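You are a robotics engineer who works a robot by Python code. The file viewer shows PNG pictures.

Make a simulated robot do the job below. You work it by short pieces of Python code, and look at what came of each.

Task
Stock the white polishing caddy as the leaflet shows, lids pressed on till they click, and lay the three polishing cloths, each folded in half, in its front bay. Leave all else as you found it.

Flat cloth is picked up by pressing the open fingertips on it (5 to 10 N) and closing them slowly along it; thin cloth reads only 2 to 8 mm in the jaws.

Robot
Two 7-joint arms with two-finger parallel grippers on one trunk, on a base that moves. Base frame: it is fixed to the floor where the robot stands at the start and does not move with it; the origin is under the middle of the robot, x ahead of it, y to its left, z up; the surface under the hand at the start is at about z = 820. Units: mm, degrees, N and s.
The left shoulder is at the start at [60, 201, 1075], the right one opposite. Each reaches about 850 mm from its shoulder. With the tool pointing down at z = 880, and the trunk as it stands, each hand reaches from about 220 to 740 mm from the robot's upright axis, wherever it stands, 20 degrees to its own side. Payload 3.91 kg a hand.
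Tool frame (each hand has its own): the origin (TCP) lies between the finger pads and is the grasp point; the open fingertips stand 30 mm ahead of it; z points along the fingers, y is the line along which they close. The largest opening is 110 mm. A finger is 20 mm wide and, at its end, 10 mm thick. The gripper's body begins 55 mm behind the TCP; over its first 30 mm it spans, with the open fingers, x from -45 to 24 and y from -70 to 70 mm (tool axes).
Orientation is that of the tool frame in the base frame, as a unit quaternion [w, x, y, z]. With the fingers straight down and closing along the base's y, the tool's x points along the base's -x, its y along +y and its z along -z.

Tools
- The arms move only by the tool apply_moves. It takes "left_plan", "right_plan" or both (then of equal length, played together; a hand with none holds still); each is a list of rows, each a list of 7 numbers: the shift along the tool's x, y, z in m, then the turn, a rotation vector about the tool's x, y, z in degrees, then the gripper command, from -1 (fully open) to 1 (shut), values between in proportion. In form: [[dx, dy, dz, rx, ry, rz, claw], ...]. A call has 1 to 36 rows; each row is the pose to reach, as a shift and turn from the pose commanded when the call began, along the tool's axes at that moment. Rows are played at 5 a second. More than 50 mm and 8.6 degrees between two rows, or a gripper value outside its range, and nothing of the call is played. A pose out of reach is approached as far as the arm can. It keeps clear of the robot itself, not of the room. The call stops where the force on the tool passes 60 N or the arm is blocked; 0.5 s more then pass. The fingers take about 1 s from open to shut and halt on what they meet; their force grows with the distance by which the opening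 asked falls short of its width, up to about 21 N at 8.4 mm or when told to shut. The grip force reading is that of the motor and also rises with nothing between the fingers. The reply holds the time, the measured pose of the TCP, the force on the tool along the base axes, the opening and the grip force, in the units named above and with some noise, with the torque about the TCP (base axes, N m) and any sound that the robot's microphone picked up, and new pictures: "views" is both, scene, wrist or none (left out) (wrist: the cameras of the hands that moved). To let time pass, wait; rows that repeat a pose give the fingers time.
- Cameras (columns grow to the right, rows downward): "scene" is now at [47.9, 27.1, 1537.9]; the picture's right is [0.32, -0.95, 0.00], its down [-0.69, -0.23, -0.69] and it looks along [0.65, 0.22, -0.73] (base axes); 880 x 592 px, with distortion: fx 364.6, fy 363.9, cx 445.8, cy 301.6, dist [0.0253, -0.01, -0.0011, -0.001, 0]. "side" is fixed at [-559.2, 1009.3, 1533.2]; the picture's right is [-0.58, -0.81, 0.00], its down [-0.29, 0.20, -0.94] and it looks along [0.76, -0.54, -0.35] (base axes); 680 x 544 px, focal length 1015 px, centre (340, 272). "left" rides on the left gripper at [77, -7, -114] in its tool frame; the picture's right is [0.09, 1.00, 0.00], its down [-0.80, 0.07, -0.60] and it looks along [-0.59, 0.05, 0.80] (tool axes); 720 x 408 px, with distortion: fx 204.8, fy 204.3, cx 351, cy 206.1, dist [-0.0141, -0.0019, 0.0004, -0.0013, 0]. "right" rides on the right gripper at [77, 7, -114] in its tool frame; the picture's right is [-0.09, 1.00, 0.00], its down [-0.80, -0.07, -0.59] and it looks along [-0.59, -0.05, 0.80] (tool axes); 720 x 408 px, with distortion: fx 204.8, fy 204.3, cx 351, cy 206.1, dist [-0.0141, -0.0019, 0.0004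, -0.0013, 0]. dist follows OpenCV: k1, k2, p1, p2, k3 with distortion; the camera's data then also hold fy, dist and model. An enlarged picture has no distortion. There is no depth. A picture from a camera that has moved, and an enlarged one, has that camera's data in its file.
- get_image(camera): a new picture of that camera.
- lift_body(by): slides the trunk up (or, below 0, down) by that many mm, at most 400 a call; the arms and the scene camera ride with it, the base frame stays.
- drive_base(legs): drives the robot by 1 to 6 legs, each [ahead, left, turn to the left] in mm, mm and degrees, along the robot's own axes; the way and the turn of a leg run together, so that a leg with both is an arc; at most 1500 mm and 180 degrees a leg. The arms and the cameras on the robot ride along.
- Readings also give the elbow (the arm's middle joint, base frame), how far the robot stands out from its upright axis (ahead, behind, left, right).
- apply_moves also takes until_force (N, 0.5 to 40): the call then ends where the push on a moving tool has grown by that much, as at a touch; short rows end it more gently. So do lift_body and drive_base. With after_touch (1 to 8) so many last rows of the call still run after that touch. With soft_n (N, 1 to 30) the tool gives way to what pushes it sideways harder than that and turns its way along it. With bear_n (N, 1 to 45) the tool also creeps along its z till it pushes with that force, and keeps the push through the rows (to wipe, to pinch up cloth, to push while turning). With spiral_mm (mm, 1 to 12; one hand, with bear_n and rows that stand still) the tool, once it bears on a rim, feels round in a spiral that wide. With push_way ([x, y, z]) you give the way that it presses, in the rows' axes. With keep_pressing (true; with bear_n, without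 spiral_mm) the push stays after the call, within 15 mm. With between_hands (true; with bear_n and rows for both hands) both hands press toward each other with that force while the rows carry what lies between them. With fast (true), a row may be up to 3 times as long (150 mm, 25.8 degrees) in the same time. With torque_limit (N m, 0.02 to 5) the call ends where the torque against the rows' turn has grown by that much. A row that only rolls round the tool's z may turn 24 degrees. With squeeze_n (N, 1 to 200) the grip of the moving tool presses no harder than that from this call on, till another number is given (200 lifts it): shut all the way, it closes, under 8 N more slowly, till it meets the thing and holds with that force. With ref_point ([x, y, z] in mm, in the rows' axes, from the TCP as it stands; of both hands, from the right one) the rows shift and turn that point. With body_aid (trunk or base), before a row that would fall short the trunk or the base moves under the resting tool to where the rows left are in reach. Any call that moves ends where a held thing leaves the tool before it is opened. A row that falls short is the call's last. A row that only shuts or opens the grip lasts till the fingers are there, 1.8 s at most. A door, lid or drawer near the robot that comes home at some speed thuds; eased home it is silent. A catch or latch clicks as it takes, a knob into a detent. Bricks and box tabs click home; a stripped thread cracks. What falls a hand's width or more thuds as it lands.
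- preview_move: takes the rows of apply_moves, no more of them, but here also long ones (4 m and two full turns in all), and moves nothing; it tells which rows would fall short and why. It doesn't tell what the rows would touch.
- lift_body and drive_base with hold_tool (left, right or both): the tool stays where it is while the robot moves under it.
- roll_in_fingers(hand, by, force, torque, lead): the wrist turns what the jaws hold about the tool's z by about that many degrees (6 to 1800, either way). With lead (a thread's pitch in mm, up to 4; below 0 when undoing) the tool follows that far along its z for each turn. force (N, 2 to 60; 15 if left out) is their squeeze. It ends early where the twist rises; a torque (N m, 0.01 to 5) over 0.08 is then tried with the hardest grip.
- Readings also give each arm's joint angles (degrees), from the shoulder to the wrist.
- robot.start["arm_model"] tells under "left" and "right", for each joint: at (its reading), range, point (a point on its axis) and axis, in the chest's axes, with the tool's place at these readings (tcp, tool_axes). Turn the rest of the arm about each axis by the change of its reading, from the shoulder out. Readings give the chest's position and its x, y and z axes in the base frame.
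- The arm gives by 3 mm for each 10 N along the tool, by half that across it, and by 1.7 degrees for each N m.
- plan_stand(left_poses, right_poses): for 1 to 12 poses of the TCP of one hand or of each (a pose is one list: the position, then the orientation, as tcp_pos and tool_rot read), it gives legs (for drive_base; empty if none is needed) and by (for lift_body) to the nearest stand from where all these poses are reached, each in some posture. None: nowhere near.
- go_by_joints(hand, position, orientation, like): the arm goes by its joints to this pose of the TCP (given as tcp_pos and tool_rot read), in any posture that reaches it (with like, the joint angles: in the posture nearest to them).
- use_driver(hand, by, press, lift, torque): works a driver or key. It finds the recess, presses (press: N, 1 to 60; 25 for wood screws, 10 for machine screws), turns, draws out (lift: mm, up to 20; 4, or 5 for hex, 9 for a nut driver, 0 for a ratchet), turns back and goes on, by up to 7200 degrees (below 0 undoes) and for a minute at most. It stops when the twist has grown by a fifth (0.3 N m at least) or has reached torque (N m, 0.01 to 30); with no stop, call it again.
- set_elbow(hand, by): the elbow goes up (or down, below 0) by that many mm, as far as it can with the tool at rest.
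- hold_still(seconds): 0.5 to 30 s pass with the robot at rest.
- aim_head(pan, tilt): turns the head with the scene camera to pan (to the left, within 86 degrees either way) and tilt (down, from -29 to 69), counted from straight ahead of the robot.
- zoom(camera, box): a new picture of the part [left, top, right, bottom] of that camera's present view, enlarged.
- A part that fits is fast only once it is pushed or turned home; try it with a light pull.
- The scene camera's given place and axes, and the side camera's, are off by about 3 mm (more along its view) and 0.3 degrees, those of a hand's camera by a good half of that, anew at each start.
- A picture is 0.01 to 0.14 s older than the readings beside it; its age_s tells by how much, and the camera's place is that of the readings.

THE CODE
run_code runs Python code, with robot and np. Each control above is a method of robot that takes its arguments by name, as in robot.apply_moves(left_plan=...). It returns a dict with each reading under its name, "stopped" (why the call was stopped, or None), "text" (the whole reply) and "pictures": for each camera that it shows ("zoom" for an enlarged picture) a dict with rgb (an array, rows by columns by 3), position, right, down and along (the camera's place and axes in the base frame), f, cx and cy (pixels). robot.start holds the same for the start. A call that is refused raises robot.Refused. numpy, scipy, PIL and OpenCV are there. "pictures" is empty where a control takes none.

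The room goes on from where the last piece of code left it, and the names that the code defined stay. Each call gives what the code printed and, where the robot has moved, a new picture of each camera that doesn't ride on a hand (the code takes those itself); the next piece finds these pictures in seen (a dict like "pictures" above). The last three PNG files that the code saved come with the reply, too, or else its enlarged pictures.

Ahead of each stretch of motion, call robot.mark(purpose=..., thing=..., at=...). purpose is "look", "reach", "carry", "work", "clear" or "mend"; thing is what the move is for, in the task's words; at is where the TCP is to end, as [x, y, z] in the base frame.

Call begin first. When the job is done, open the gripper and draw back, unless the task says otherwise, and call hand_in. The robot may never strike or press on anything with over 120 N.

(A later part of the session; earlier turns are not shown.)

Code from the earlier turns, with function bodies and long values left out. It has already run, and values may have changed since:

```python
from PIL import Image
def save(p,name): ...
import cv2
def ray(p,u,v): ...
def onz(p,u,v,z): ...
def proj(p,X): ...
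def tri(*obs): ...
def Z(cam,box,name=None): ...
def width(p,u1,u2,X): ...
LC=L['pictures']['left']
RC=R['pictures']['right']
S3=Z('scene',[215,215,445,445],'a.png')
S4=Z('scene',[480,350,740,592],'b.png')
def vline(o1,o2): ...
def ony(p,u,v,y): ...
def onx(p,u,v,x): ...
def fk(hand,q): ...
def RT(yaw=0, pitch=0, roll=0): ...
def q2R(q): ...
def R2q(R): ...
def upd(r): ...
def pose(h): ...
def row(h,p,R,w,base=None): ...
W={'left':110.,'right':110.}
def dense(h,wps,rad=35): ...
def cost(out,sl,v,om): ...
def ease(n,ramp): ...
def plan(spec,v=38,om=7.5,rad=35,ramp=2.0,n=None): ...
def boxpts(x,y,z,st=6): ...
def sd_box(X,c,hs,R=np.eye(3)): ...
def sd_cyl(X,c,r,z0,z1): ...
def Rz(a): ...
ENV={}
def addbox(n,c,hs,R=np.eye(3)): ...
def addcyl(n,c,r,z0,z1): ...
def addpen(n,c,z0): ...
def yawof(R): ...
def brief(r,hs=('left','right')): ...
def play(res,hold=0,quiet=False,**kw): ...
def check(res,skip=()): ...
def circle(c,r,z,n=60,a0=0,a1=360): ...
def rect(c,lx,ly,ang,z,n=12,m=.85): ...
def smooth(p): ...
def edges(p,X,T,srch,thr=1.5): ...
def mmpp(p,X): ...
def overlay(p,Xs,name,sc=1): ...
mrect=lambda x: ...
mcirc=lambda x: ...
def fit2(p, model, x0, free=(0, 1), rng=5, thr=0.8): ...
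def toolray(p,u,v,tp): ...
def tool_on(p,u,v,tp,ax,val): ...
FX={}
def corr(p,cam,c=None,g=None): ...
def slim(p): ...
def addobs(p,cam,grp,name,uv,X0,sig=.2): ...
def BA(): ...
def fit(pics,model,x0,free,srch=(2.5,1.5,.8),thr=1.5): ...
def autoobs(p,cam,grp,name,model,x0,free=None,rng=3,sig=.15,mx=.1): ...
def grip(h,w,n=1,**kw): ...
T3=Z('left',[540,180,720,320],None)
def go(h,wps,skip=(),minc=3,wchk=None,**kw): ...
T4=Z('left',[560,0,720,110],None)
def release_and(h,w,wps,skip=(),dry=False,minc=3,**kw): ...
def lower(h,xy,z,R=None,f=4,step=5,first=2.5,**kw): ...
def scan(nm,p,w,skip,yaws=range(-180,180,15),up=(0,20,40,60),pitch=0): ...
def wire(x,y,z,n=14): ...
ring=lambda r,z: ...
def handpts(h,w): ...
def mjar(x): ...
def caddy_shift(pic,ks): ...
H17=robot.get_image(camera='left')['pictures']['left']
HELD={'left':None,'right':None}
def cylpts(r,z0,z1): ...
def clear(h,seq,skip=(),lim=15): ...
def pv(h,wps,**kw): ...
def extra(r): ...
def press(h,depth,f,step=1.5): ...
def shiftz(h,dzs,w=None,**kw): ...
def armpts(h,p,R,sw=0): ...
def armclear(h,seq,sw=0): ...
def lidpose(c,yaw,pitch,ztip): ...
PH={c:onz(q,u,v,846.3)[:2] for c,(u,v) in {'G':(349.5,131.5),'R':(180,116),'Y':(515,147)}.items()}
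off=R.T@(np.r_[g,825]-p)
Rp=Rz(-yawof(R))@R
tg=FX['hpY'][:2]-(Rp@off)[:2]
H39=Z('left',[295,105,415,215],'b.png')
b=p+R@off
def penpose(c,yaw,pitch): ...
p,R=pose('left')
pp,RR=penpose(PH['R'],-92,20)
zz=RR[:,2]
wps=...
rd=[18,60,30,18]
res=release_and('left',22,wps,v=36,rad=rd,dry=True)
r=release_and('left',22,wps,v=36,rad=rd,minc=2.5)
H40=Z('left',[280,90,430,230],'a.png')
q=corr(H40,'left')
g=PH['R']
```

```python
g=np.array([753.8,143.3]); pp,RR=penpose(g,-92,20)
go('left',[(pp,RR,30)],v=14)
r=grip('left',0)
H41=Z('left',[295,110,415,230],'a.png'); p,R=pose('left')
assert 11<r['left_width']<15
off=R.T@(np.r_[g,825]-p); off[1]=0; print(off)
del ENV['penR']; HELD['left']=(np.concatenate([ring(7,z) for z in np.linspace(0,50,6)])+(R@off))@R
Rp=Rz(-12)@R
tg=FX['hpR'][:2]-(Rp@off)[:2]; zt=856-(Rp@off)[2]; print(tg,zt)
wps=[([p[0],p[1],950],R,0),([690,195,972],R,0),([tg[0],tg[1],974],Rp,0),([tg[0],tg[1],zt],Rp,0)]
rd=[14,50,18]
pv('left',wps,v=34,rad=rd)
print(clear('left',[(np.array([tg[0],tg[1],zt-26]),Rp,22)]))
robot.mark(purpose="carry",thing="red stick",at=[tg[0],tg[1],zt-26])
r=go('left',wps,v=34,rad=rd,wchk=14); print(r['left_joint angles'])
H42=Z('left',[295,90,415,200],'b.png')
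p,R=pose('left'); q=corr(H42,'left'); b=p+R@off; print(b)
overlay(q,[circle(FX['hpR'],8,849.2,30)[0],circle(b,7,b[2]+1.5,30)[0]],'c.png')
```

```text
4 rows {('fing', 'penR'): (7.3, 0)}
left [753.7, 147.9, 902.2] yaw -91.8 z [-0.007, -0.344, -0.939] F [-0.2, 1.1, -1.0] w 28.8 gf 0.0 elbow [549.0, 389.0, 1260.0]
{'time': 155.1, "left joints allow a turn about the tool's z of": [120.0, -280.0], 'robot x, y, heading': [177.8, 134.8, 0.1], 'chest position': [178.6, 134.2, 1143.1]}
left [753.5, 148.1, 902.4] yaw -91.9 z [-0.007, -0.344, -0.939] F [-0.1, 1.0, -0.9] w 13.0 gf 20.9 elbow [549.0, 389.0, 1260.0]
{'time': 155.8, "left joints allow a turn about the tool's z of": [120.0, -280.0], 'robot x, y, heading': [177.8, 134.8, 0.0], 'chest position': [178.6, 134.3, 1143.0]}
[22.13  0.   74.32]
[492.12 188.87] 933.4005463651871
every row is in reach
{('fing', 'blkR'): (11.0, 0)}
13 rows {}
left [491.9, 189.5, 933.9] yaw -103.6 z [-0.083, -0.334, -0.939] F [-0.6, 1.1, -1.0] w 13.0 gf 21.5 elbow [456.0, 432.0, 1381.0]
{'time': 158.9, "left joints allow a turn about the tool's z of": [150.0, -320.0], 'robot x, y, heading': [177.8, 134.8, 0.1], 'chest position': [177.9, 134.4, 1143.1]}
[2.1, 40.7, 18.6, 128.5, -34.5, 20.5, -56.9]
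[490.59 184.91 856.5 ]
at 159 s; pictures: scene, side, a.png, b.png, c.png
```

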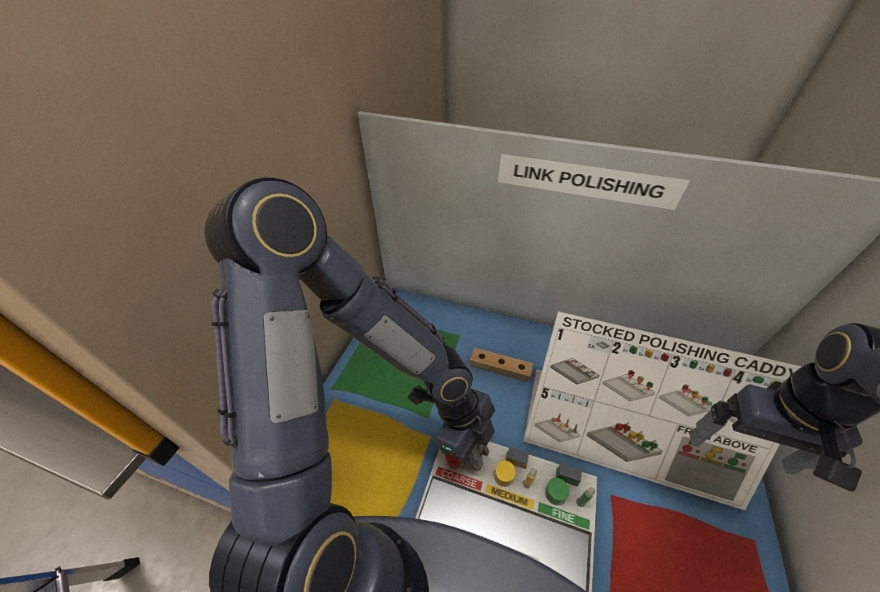

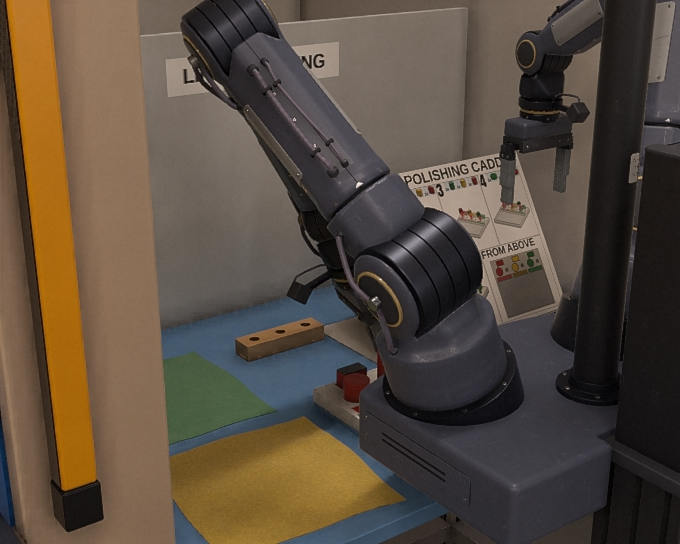

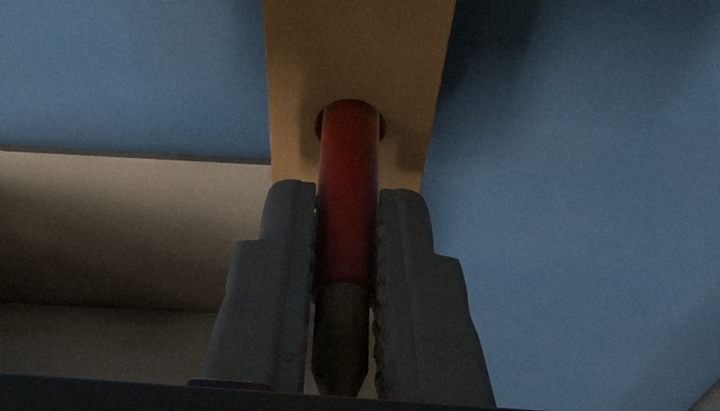

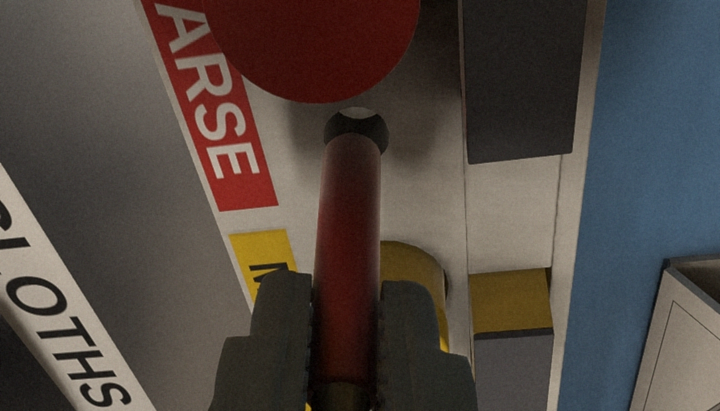

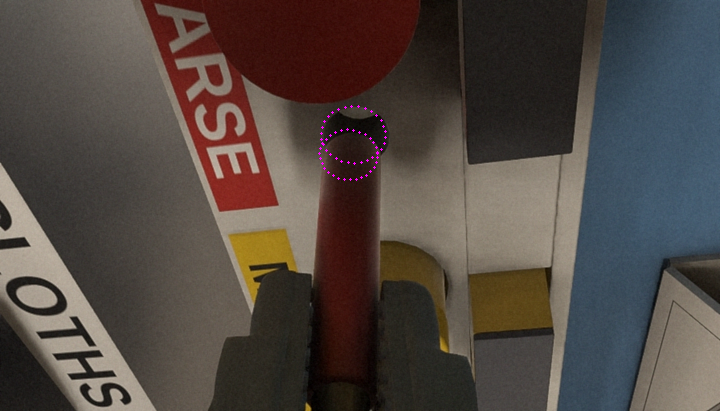

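```python
r=lower('left',p[:2]+[.5,-.2],905.3,Rp,f=3,first=3); extra(r)
Z('left',[295,90,415,200],'a.png')
S13=Z('scene',[315,300,475,430],'b.png')
D12=Z('side',[150,335,330,460],'c.png')
```

```text
STOPPED: stopped in row 7 (left hand): the force on the tool changed by as much as was asked; the commanded pose now lies on the row's line, as far along as the tool got
left [492.4, 189.3, 907.3] yaw -103.9 z [-0.078, -0.338, -0.938] F [-0.6, 1.2, -0.9] w 13.0 gf 21.5 elbow [476.0, 417.0, 1368.0]
{'time': 161.1, "left joints allow a turn about the tool's z of": [150.0, -330.0], 'robot x, y, heading': [177.8, 134.8, 0.0], 'chest position': [178.0, 134.4, 1143.0], 'stopped in row 7 (left hand)': "the force on the tool changed by as much as was asked; the commanded pose now lies on the row's line, as far along as the tool got"}
[]
at 161 s; pictures: scene, side, a.png, b.png, c.png
```

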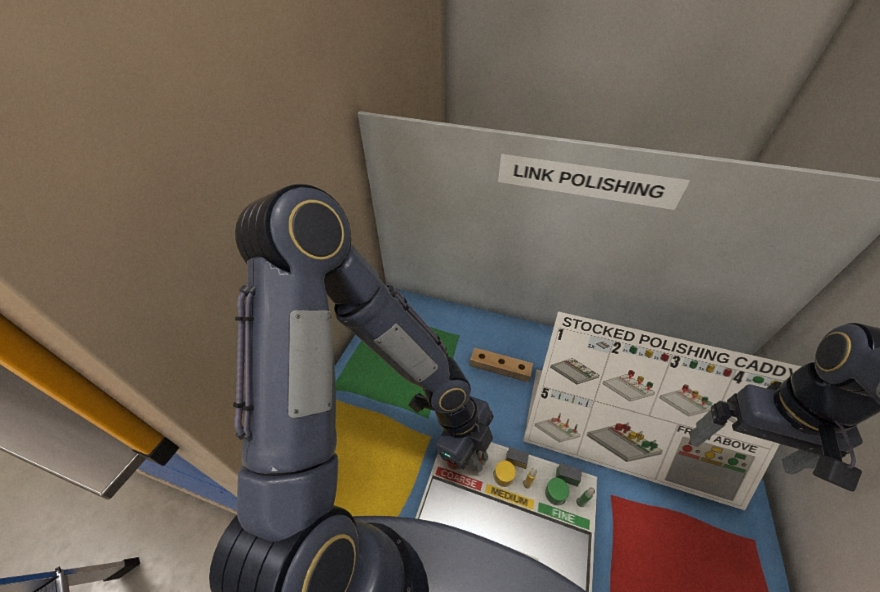

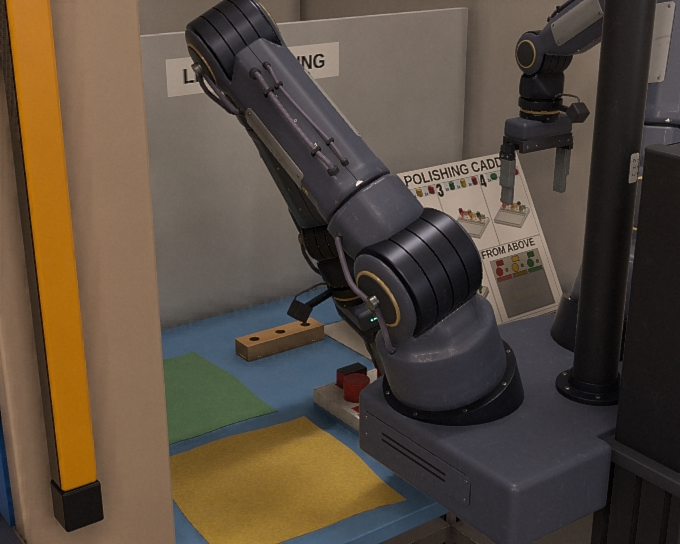

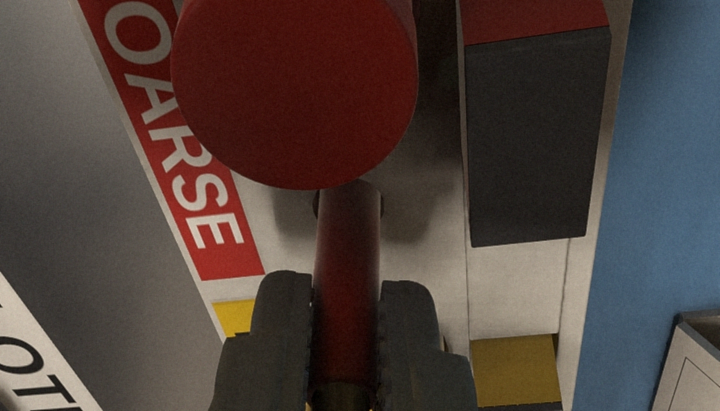

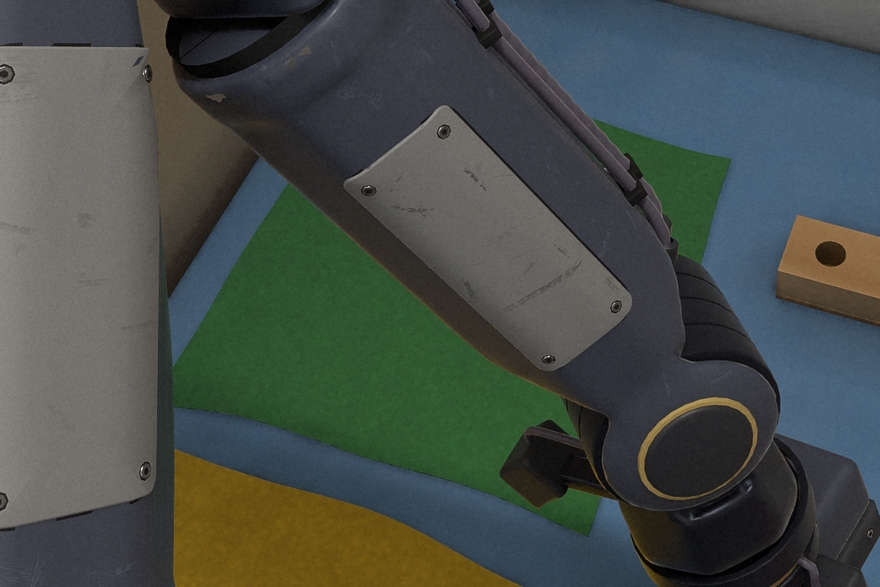

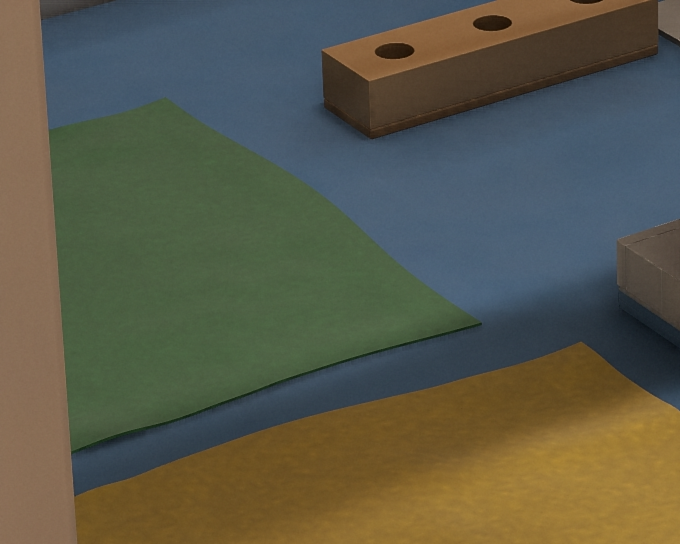

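```python
def topview(p,x0,x1,y0,y1,z,s=2.0):
    xs=np.arange(x1,x0,-1/s); ys=np.arange(y1,y0,-1/s); X,Y=np.meshgrid(xs,ys,indexing='ij')
    Pp=np.c_[X.ravel(),Y.ravel(),np.full(X.size,z)]
    uv=proj(p,Pp).astype(np.float32); uv[((Pp-p['position'])@p['along'])<1]=-10
    im=cv2.remap(p['rgb'],uv[:,0].reshape(X.shape),uv[:,1].reshape(X.shape),cv2.INTER_LINEAR)
    return im
def gridded(im,x0,x1,y0,y1,s=2.0,st=50,gam=.7):
    im=(255*(im/255.)**gam).astype(np.uint8)
    for x in range(int(np.ceil(x0/st))*st,x1,st):
        v=int((x1-x)*s); cv2.line(im,(0,v),(im.shape[1],v),(255,255,255),1); cv2.putText(im,str(x),(2,v-2),0,.4,(255,255,255),1)
    for y in range(int(np.ceil(y0/st))*st,y1,st):
        u=int((y1-y)*s); cv2.line(im,(u,0),(u,im.shape[0]),(255,255,255),1); cv2.putText(im,str(y),(u+2,12),0,.4,(255,255,255),1)
    return im
def tv(p,cam,b,z=821.5,s=2.0): return gridded(topview(corr(p,cam),*b,z,s),*b,s)
b=(540,840,290,600)
Image.fromarray(np.hstack([tv(H17,'left',b),tv(S3,'scene',b)])).save('a.png')
b=(255,555,280,590)
Image.fromarray(np.hstack([tv(LC,'left',b),tv(S3,'scene',b)])).save('b.png')
b=(260,560,-360,-50)
Image.fromarray(np.hstack([tv(RC,'right',b),tv(S4,'scene',b)])).save('c.png')
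print('behind',onz(T4,595,352,0),onz(T4,480,295,0),onz(T4,700,300,0), [onz(T3,u,v,0) for u,v in((356,322),(127,309),(72,295))])
```

```text
behind [-1232.27    70.51     0.  ] [-967.78   21.25    0.  ] [-1303.66    -4.26     0.  ] [array([-2377.71,  1575.92,    -0.  ]), array([-1526.5 ,  1572.25,     0.  ]), array([-1286.07,  1509.9 ,     0.  ])]
at 161 s; pictures: a.png, b.png, c.png
```

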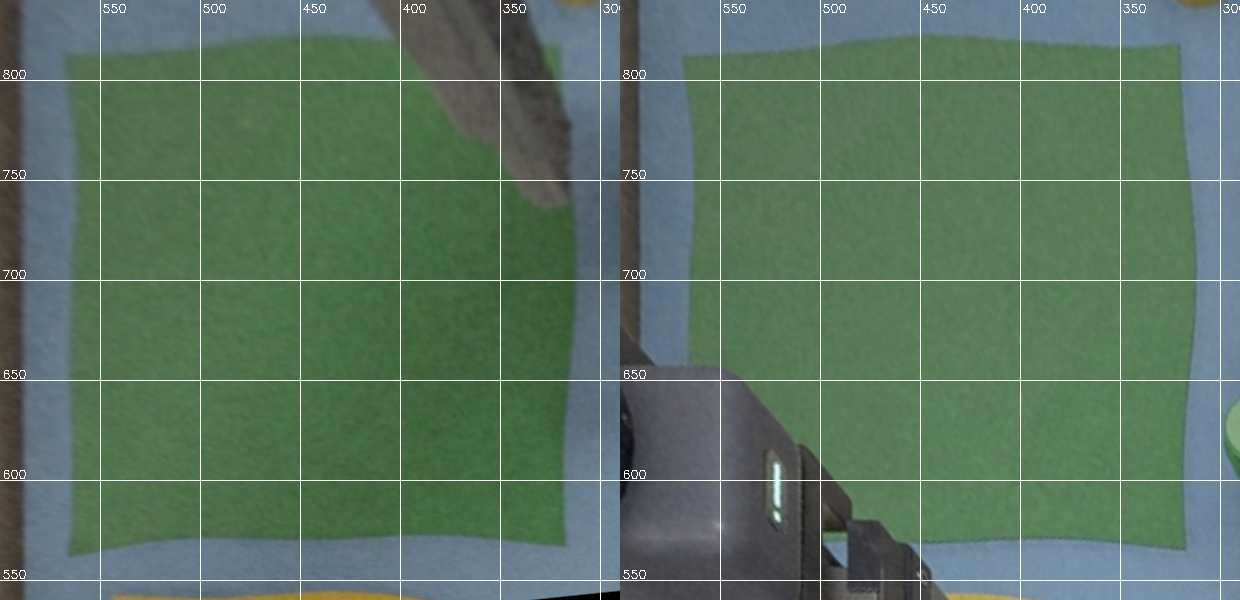

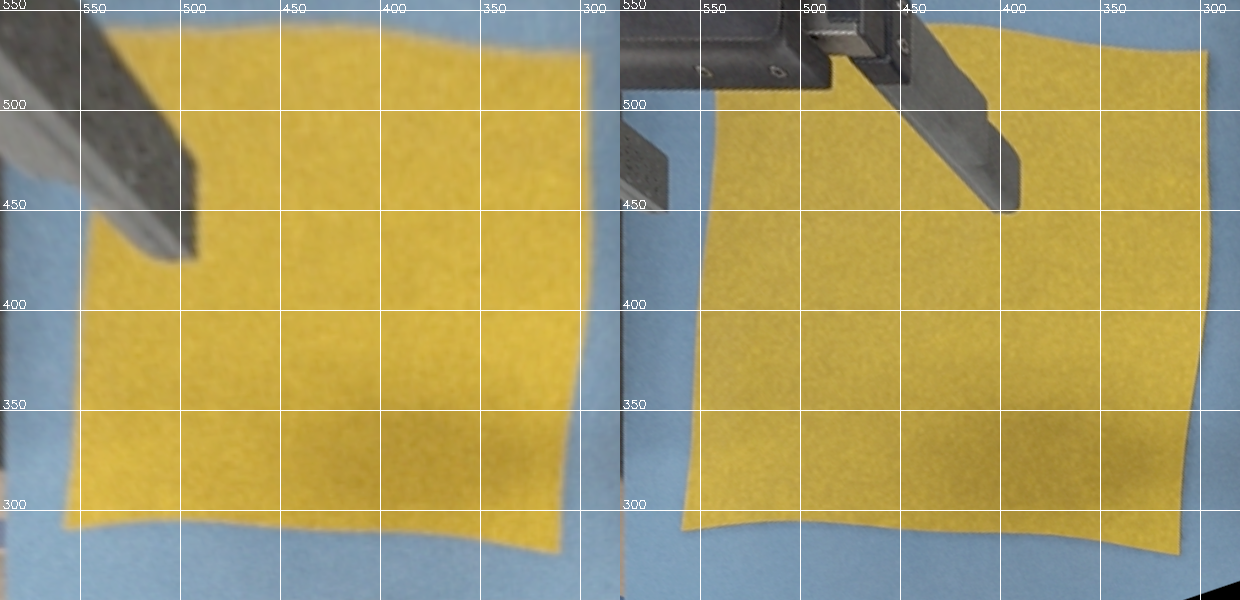

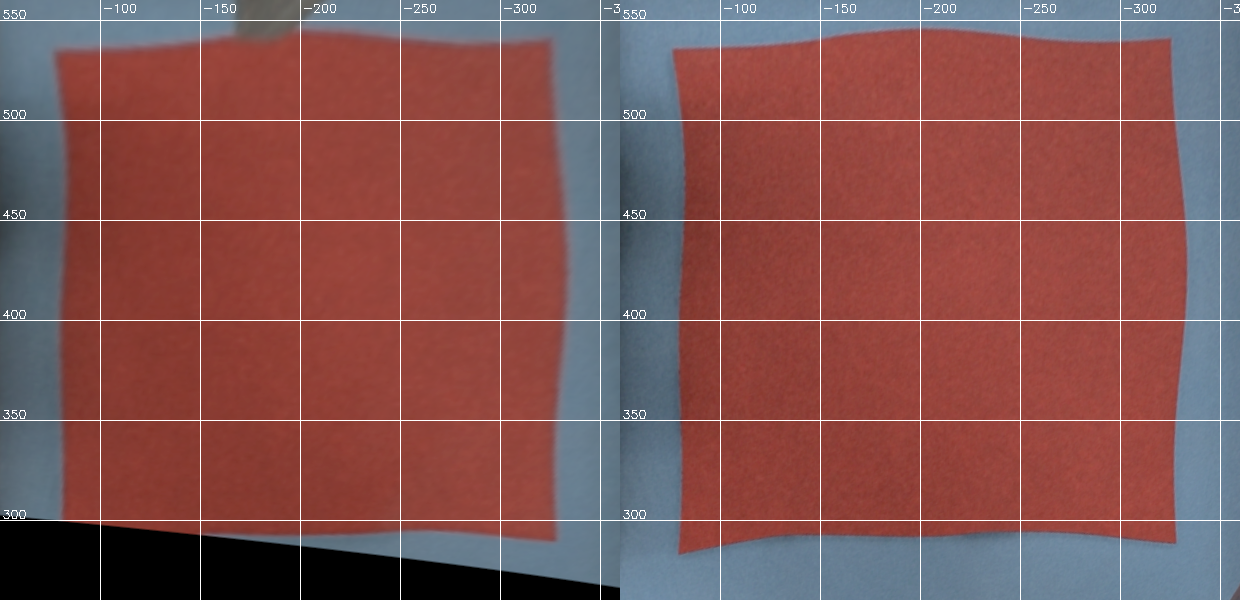

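```python
from scipy.spatial import cKDTree
HELD['left']=None; addpen('penR',FX['hpR'],830)
def handgap(res):
    best=(999,)
    for i,(a,b) in enumerate(zip(res['left'],res['right'])):
        A=np.concatenate(list(handpts('left',a[2]).values()))@a[1].T+a[0]; B=np.concatenate(list(handpts('right',b[2]).values()))@b[1].T+b[0]
        d=cKDTree(A).query(B)[0].min()
        Xa,ra,_=armpts('left',a[0],a[1],15); Xb,rb,_=armpts('right',b[0],b[1],15)
        d2=(np.linalg.norm(Xa[:,None]-Xb[None],axis=2)-ra[:,None]-rb[None]).min()
        if min(d,d2)<best[0]: best=(round(float(min(d,d2)),1),i,'hand' if d<d2 else 'arm')
    return best
def check2(res,skip=(),lim=20):
    for h,seq in res.items(): print(h,len(seq),clear(h,seq,skip,lim),'arm',armclear(h,seq,0),armclear(h,seq,25))
    print('gap',handgap(res))
    t=robot.preview_move(**{h+'_plan':[row(h,*s) for s in seq] for h,seq in res.items()})['text']; print(t); return 'every row' in t
GL=np.array([690,532.]); GR=np.array([693.5,345.]); yg=91
p,R=pose('left'); pr,Rr=pose('right'); WO=52
W['left']=22
res=plan({'left':[(p+[1,14,80],Rz(8)@R,24),([590,380,985],RT(-5,6),40),([GL[0]-15,GL[1]-15,945],RT(78),WO),([GL[0],GL[1],905],RT(yg),WO),([GL[0],GL[1],868],RT(yg),WO)],
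          'right':[([555,0,1075],RT(20),90),([570,170,1035],RT(50),70),([GR[0]-20,GR[1]-30,955],RT(85),WO),([GR[0],GR[1],905],RT(yg),WO),([GR[0],GR[1],868],RT(yg),WO)]},v=36,om=8,rad=[15,60,25,15])
res['left']=[(p,R,22)]+res['left']; res['right']=[(pr,Rr,110)]+res['right']
W['left']=0
check2(res)
```

```text
left 30 {('fing', 'blkR'): (10.6, 0), ('fing', 'jarY'): (19.1, 0), ('fing', 'jarR'): (18.6, 0), ('fing', 'penR'): (3.8, 0), ('wrist', 'wallL'): (19.4, 29), ('fing', 'table'): (18.5, 29)} arm (27.0, 'wallL', 28) (5.8, 'wallL', 29)
right 30 {('fing', 'table'): (18.5, 29)} arm (155.3, 'wallR', 0) (109.3, 'wallR', 0)
gap (34.3, 24, 'hand')
left hand would fall short: row 27, 28, 29, 30 (row 27: joint 7 at its end (1 is at the shoulder); short by 8.0 mm and 90.0 degrees; another posture of the arm reaches the last pose; with body_aid the robot looks for a place from which the rows are in reach)
at 161 s; pictures: scene, side
```

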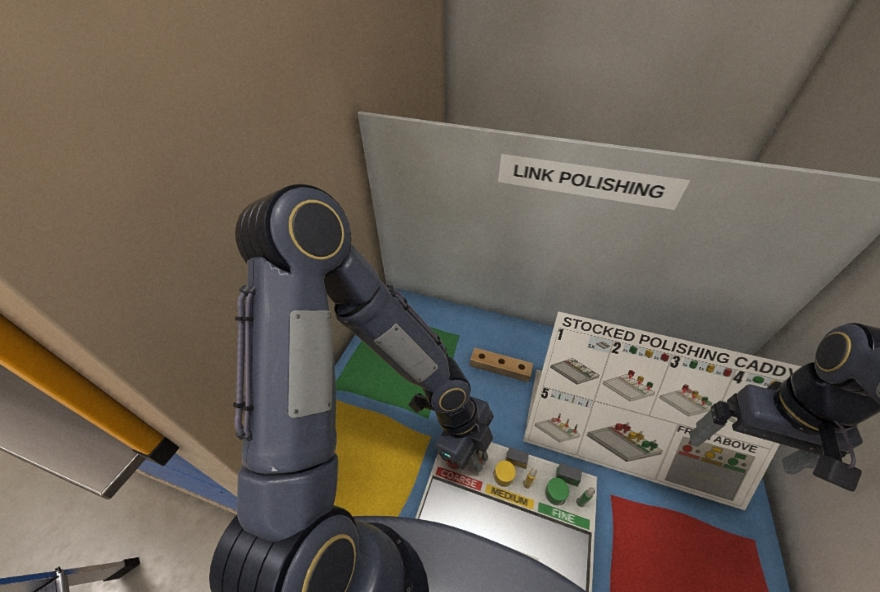

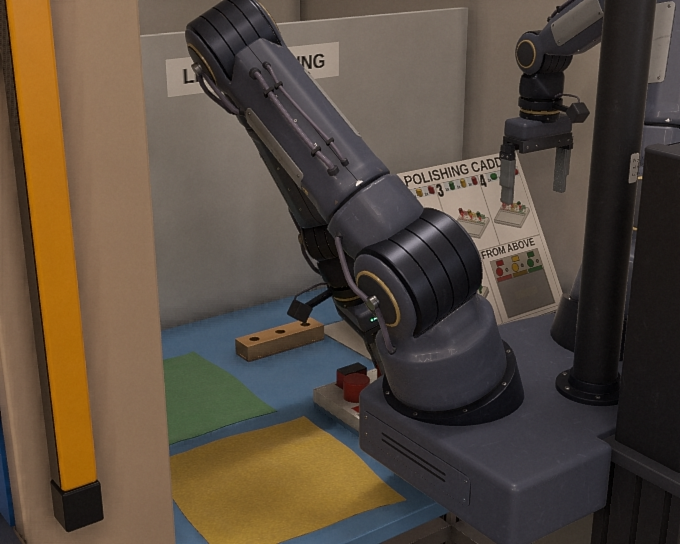

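```python
W['left']=22
res=plan({'left':[(p+[1,14,80],Rz(8)@R,24),([580,340,985],RT(-25,5),40),([672,478,950],RT(55),WO)],
          'right':[([555,0,1075],RT(25),90),([570,170,1035],RT(55),70),([640,270,985],RT(78),WO)]},v=36,om=8,rad=[15,60])
res['left']=[(p,R,22)]+res['left']; res['right']=[(pr,Rr,110)]+res['right']
W['left']=0
assert check2(res)
robot.mark(purpose="reach",thing="green cloth",at=[690,532,851])
r=play(res)
for h in ('left','right'):
    pp,RR=pose(h); print(h,[armpts(h,pp,RR,s)[2] for s in (0,15,30)],r[h+'_joint angles'])
Z('scene',[430,420,620,545],'a.png');
```

```text
left 25 {('fing', 'blkR'): (10.6, 0), ('fing', 'jarY'): (19.1, 0), ('fing', 'jarR'): (18.6, 0), ('fing', 'penR'): (3.8, 0)} arm (81.0, 'wallL', 24) (34.1, 'wallL', 24)
right 25 {} arm (155.3, 'wallR', 0) (109.3, 'wallR', 0)
gap (60.5, 24, 'hand')
every row is in reach
left [673.4, 476.6, 951.8] yaw 54.9 z [0.001, 0.007, -1.0] F [-0.1, 0.2, -0.2] w 52.0 gf 0.1 elbow [459.0, 422.0, 1382.0]
right [640.0, 269.1, 985.0] yaw 77.7 z [0.003, -0.0, -1.0] F [0.2, 0.3, 0.0] w 52.0 gf 0.2 elbow [471.0, 58.0, 1352.0]
{'time': 167.7, "left joints allow a turn about the tool's z of": [250.0, -170.0], "right joints allow a turn about the tool's z of": [240.0, -160.0], 'robot x, y, heading': [177.8, 134.8, 0.1], 'chest position': [178.8, 136.0, 1142.6]}
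left [array([ 466.19,  409.29, 1380.71]), array([ 448.35,  466.19, 1372.87]), array([ 432.17,  519.36, 1349.86])] [-0.5, 41.3, -24.1, 91.0, -5.6, 43.9, 41.5]
right [array([ 437.53,  100.73, 1357.97]), array([ 469.61,   63.18, 1351.49]), array([ 500.41,   28.93, 1332.5 ])] [-38.7, 62.9, 1.5, 72.6, -19.8, 58.9, -25.7]
at 168 s; pictures: scene, side, a.png
```

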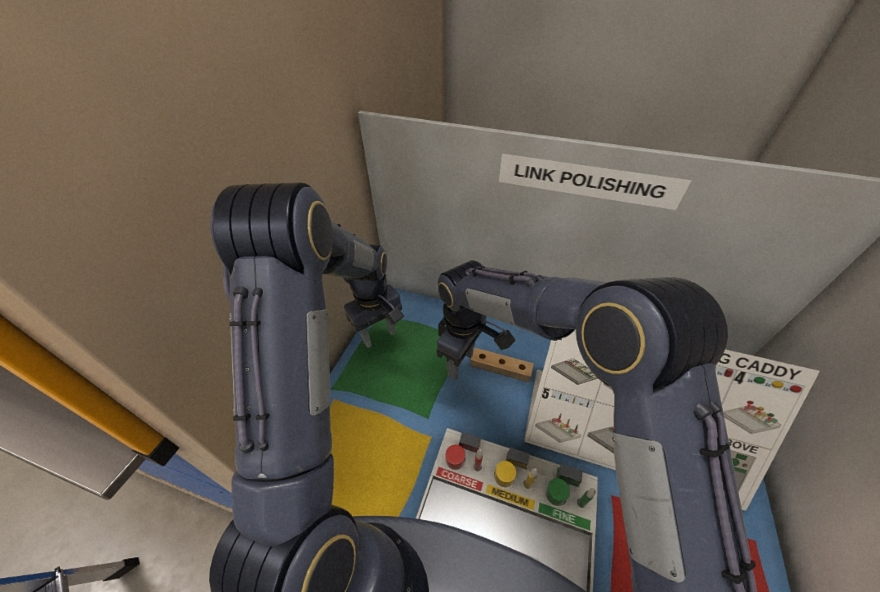

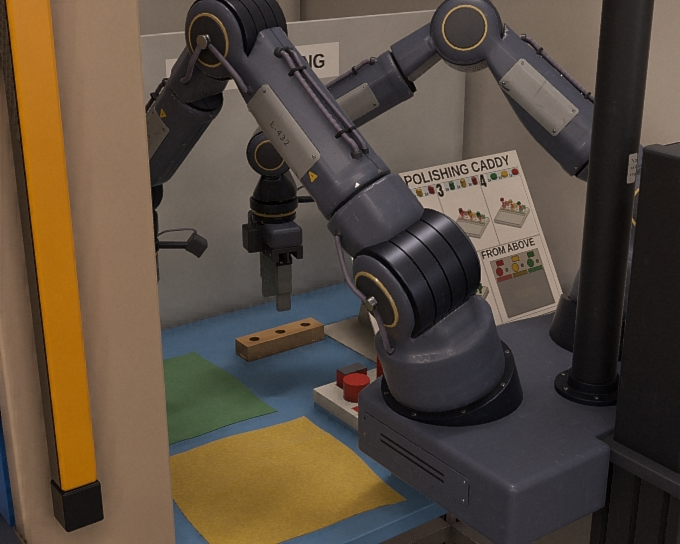

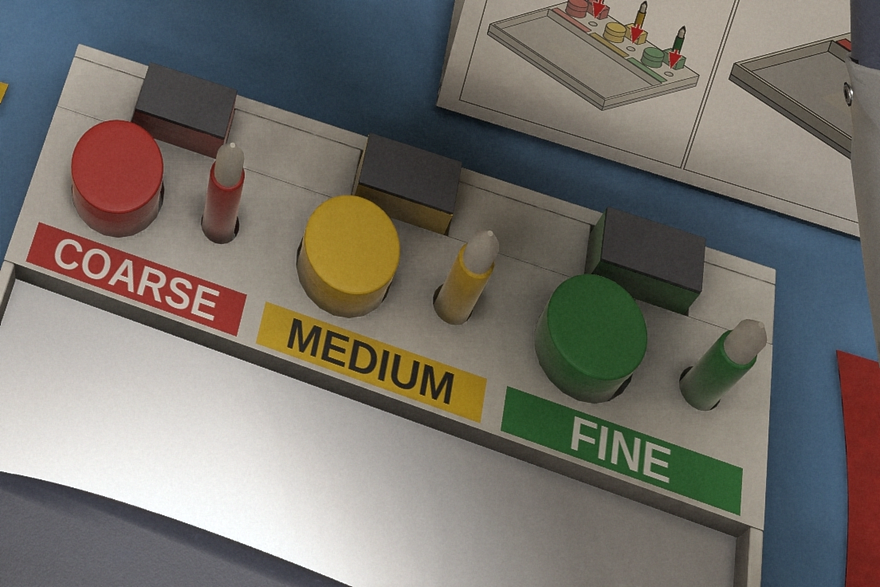

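```python
S14=Z('scene',[315,300,475,430]); b=(540,840,290,600)
Image.fromarray(tv(S14,'scene',b)).save('a.png')
res=plan({'left':[([GL[0],GL[1],900],RT(yg),WO),([GL[0],GL[1],856],RT(yg),WO)],
          'right':[([GR[0],GR[1],905],RT(yg),WO),([GR[0],GR[1],856],RT(yg),WO)]},v=26,om=8,rad=20)
assert check2(res,('table',))
r=play(res)
HL=robot.get_image(camera='left')['pictures']['left']; HR=robot.get_image(camera='right')['pictures']['right']
Image.fromarray(np.vstack([HL['rgb'],HR['rgb']])).save('b.png')
```

```text
left 9 {('wrist', 'wallL'): (19.4, 8)} arm (27.0, 'wallL', 6) (3.4, 'wallL', 8)
right 9 {} arm (156.1, 'leaflet', 8) (136.2, 'leaflet', 8)
gap (34.5, 5, 'hand')
every row is in reach
left [689.4, 532.2, 855.4] yaw 90.9 z [0.001, -0.007, -1.0] F [0.0, 0.1, 0.0] w 52.0 gf 0.1 elbow [514.0, 439.0, 1305.0]
right [693.7, 344.8, 856.2] yaw 91.0 z [-0.003, -0.003, -1.0] F [0.2, 0.5, 0.3] w 52.0 gf 0.0 elbow [506.0, 130.0, 1194.0]
{'time': 169.9, "left joints allow a turn about the tool's z of": [280.0, -140.0], "right joints allow a turn about the tool's z of": [230.0, -130.0], 'robot x, y, heading': [177.8, 134.8, 0.1], 'chest position': [179.2, 136.6, 1142.6]}
at 170 s; pictures: scene, side, a.png, b.png
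```

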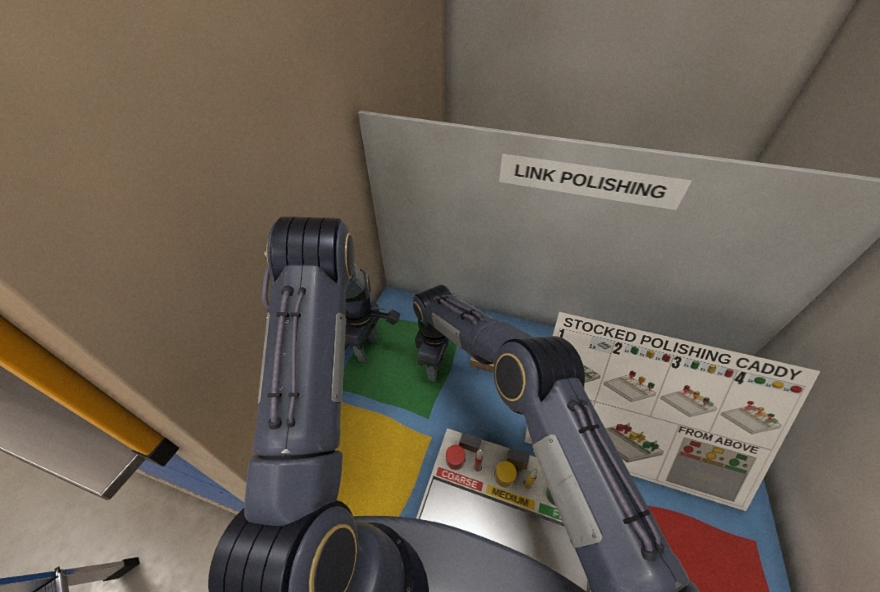

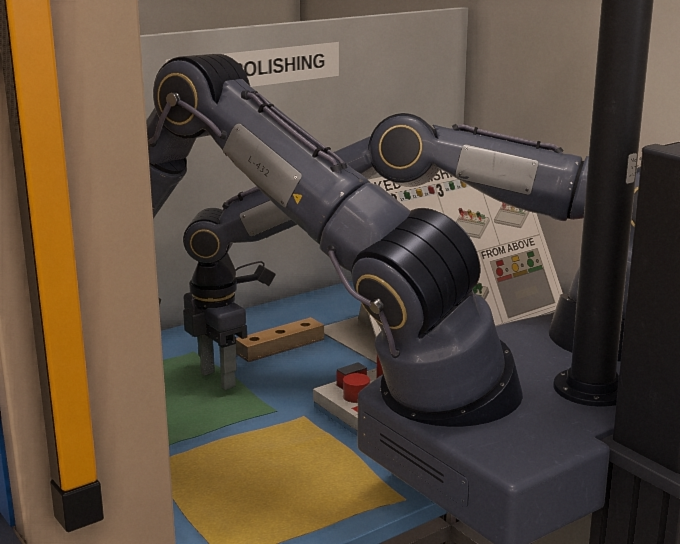

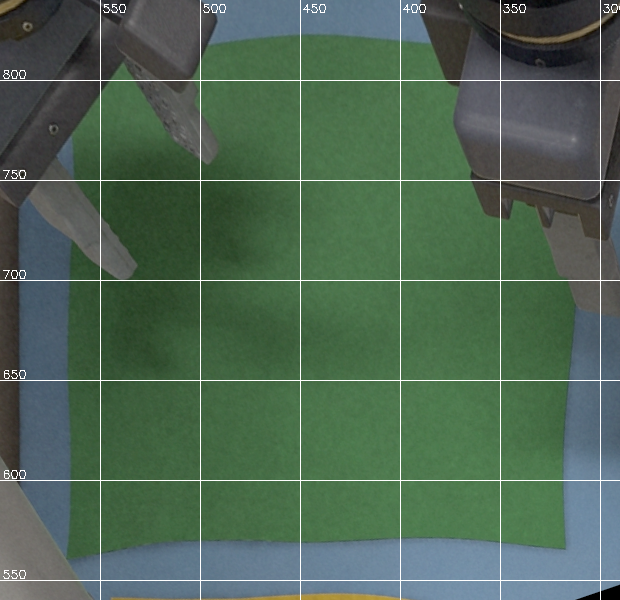

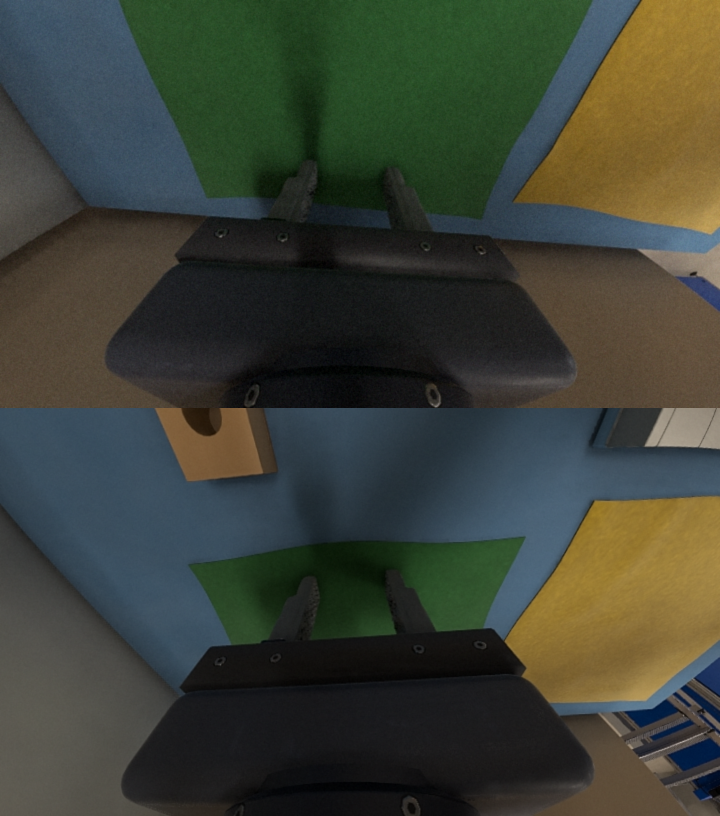

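```python
def pinch(w0,f=7,n0=4,n1=12):
    ws=[w0]*n0+list(np.linspace(w0,0,n1+1)[1:])+[0]
    rows=[[0,0,0,0,0,0,float(1-2*w/110)] for w in ws]
    r=upd(robot.apply_moves(left_plan=rows,right_plan=rows,bear_n=f)); W['left']=W['right']=0
    brief(r); extra(r); return r
def handviews(name,box=None):
    if box: a=Z('left',box); b=Z('right',box)
    else: a=robot.get_image(camera='left')['pictures']['left']; b=robot.get_image(camera='right')['pictures']['right']
    Image.fromarray((255*(np.vstack([a['rgb'],b['rgb']])/255.)**.75).astype(np.uint8)).save(name); return a,b
robot.mark(purpose="work",thing="green cloth",at=[690,532,851])
r=pinch(WO)
handviews('a.png',[170,40,530,240])
Z('side',[150,300,330,460],'b.png'); Z('scene',[315,300,475,430],'c.png');
```

```text
left [689.4, 532.1, 851.5] yaw 91.1 z [0.0, -0.006, -1.0] F [-2.7, 0.0, 8.3] w 8.6 gf 11.2 elbow [515.9, 439.0, 1302.0]
right [693.2, 345.7, 850.9] yaw 91.2 z [-0.0, 0.003, -1.0] F [0.2, 0.6, 5.2] w 4.8 gf 2.9 elbow [507.0, 131.0, 1190.0]
{'time': 178.4, "left joints allow a turn about the tool's z of": [280.0, -140.0], "right joints allow a turn about the tool's z of": [230.0, -130.0], 'robot x, y, heading': [177.8, 134.8, 0.1], 'chest position': [178.0, 136.1, 1142.7]}
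['left_mean force: [-1.82, -0.14, 6.72]', 'right_mean force: [-0.6, 0.31, 6.7]']
at 178 s; pictures: scene, side, a.png, b.png, c.png
```

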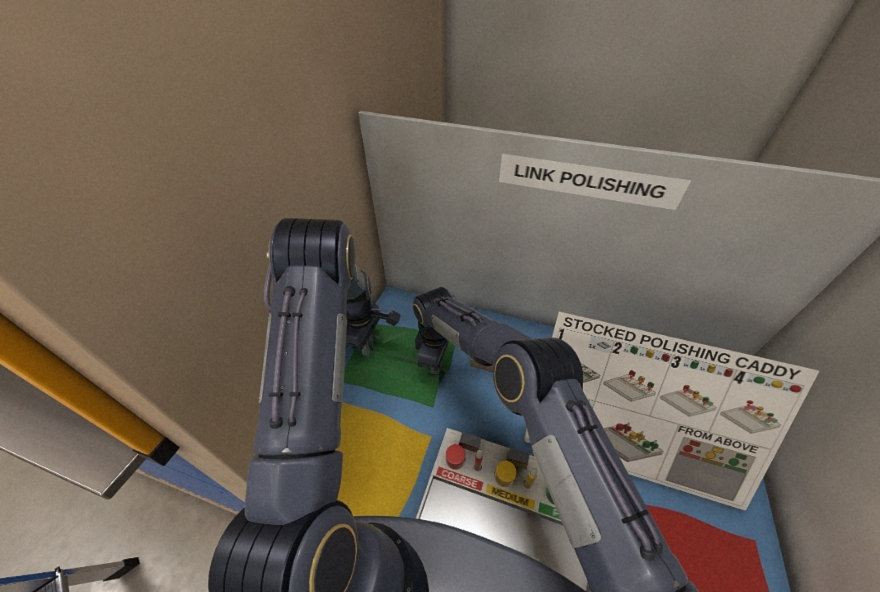

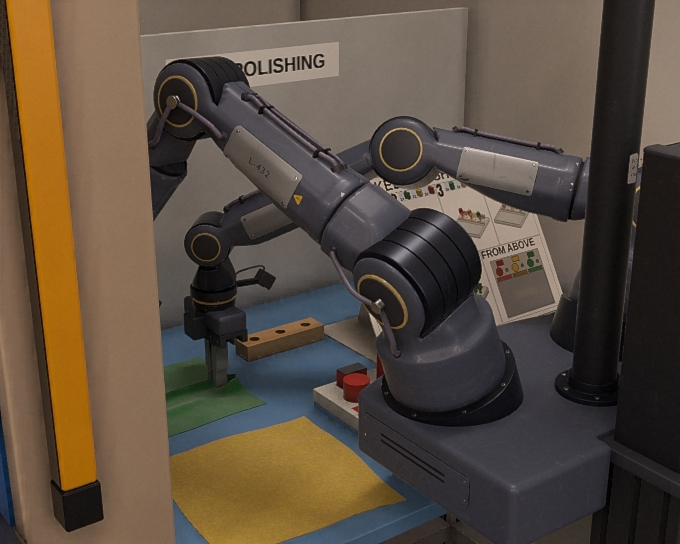

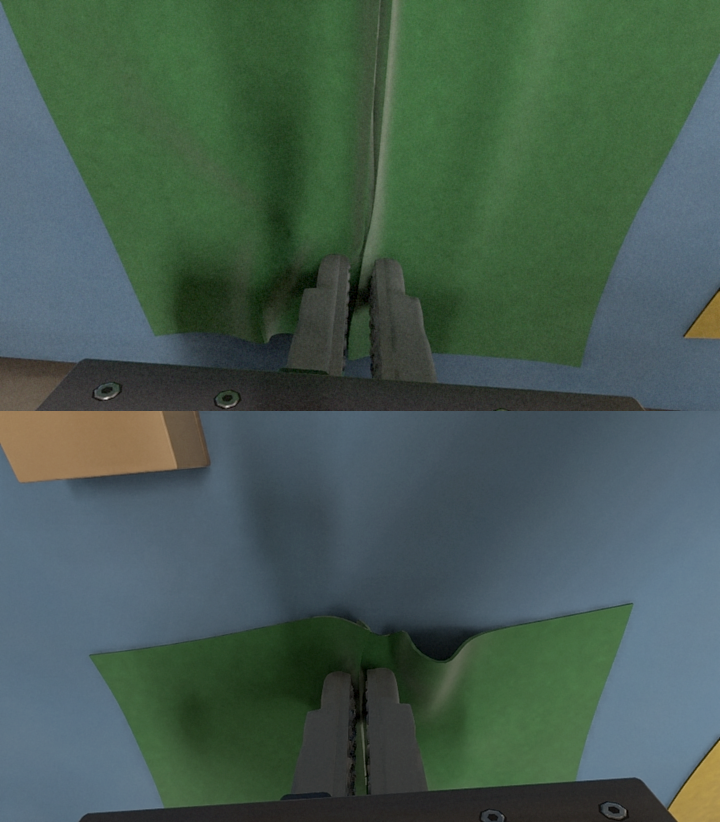

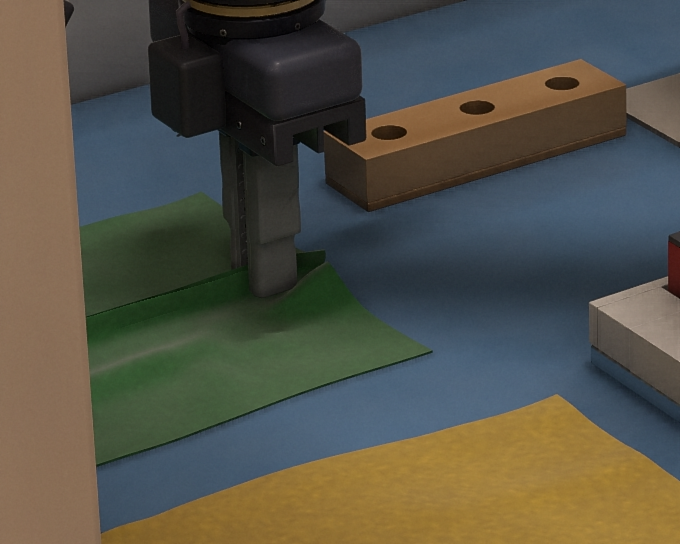

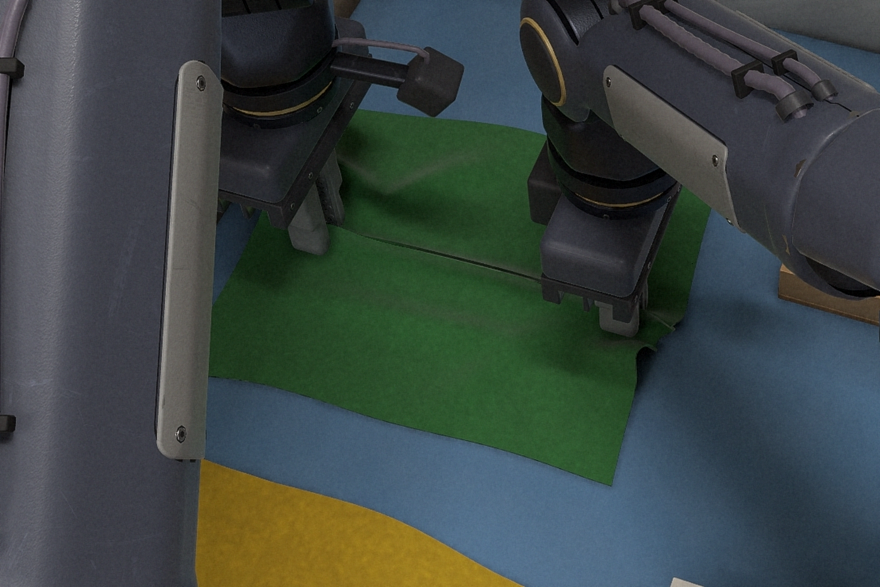

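```python
def both(dl,dr=None,**kw):
    dr=dl if dr is None else dr
    res={}
    for h,dd in (('left',dl),('right',dr)):
        p,R=pose(h); res[h]=[(p+np.array(d,float),R,W[h]) for d in dd]
    r=play(res,**kw); extra(r); return r
robot.mark(purpose="work",thing="green cloth",at=[690,532,990])
r=both([[0,0,z] for z in (1,3,7,14,24,35,45)])
handviews('a.png',[170,40,530,240])
Z('side',[150,300,330,460],'b.png'); Z('scene',[315,300,475,430],'c.png');
```

```text
left [689.8, 531.7, 893.9] yaw 91.0 z [0.0, -0.008, -1.0] F [0.2, -0.2, -0.1] w 2.4 gf 21.0 elbow [500.0, 433.0, 1330.0]
right [692.9, 344.6, 892.8] yaw 91.3 z [-0.001, 0.001, -1.0] F [-0.1, 1.0, -0.1] w 2.6 gf 21.0 elbow [504.0, 124.0, 1221.0]
{'time': 180.2, "left joints allow a turn about the tool's z of": [270.0, -140.0], "right joints allow a turn about the tool's z of": [230.0, -140.0], 'robot x, y, heading': [177.8, 134.8, 0.1], 'chest position': [179.0, 136.4, 1142.6]}
[]
at 180 s; pictures: scene, side, a.png, b.png, c.png
```

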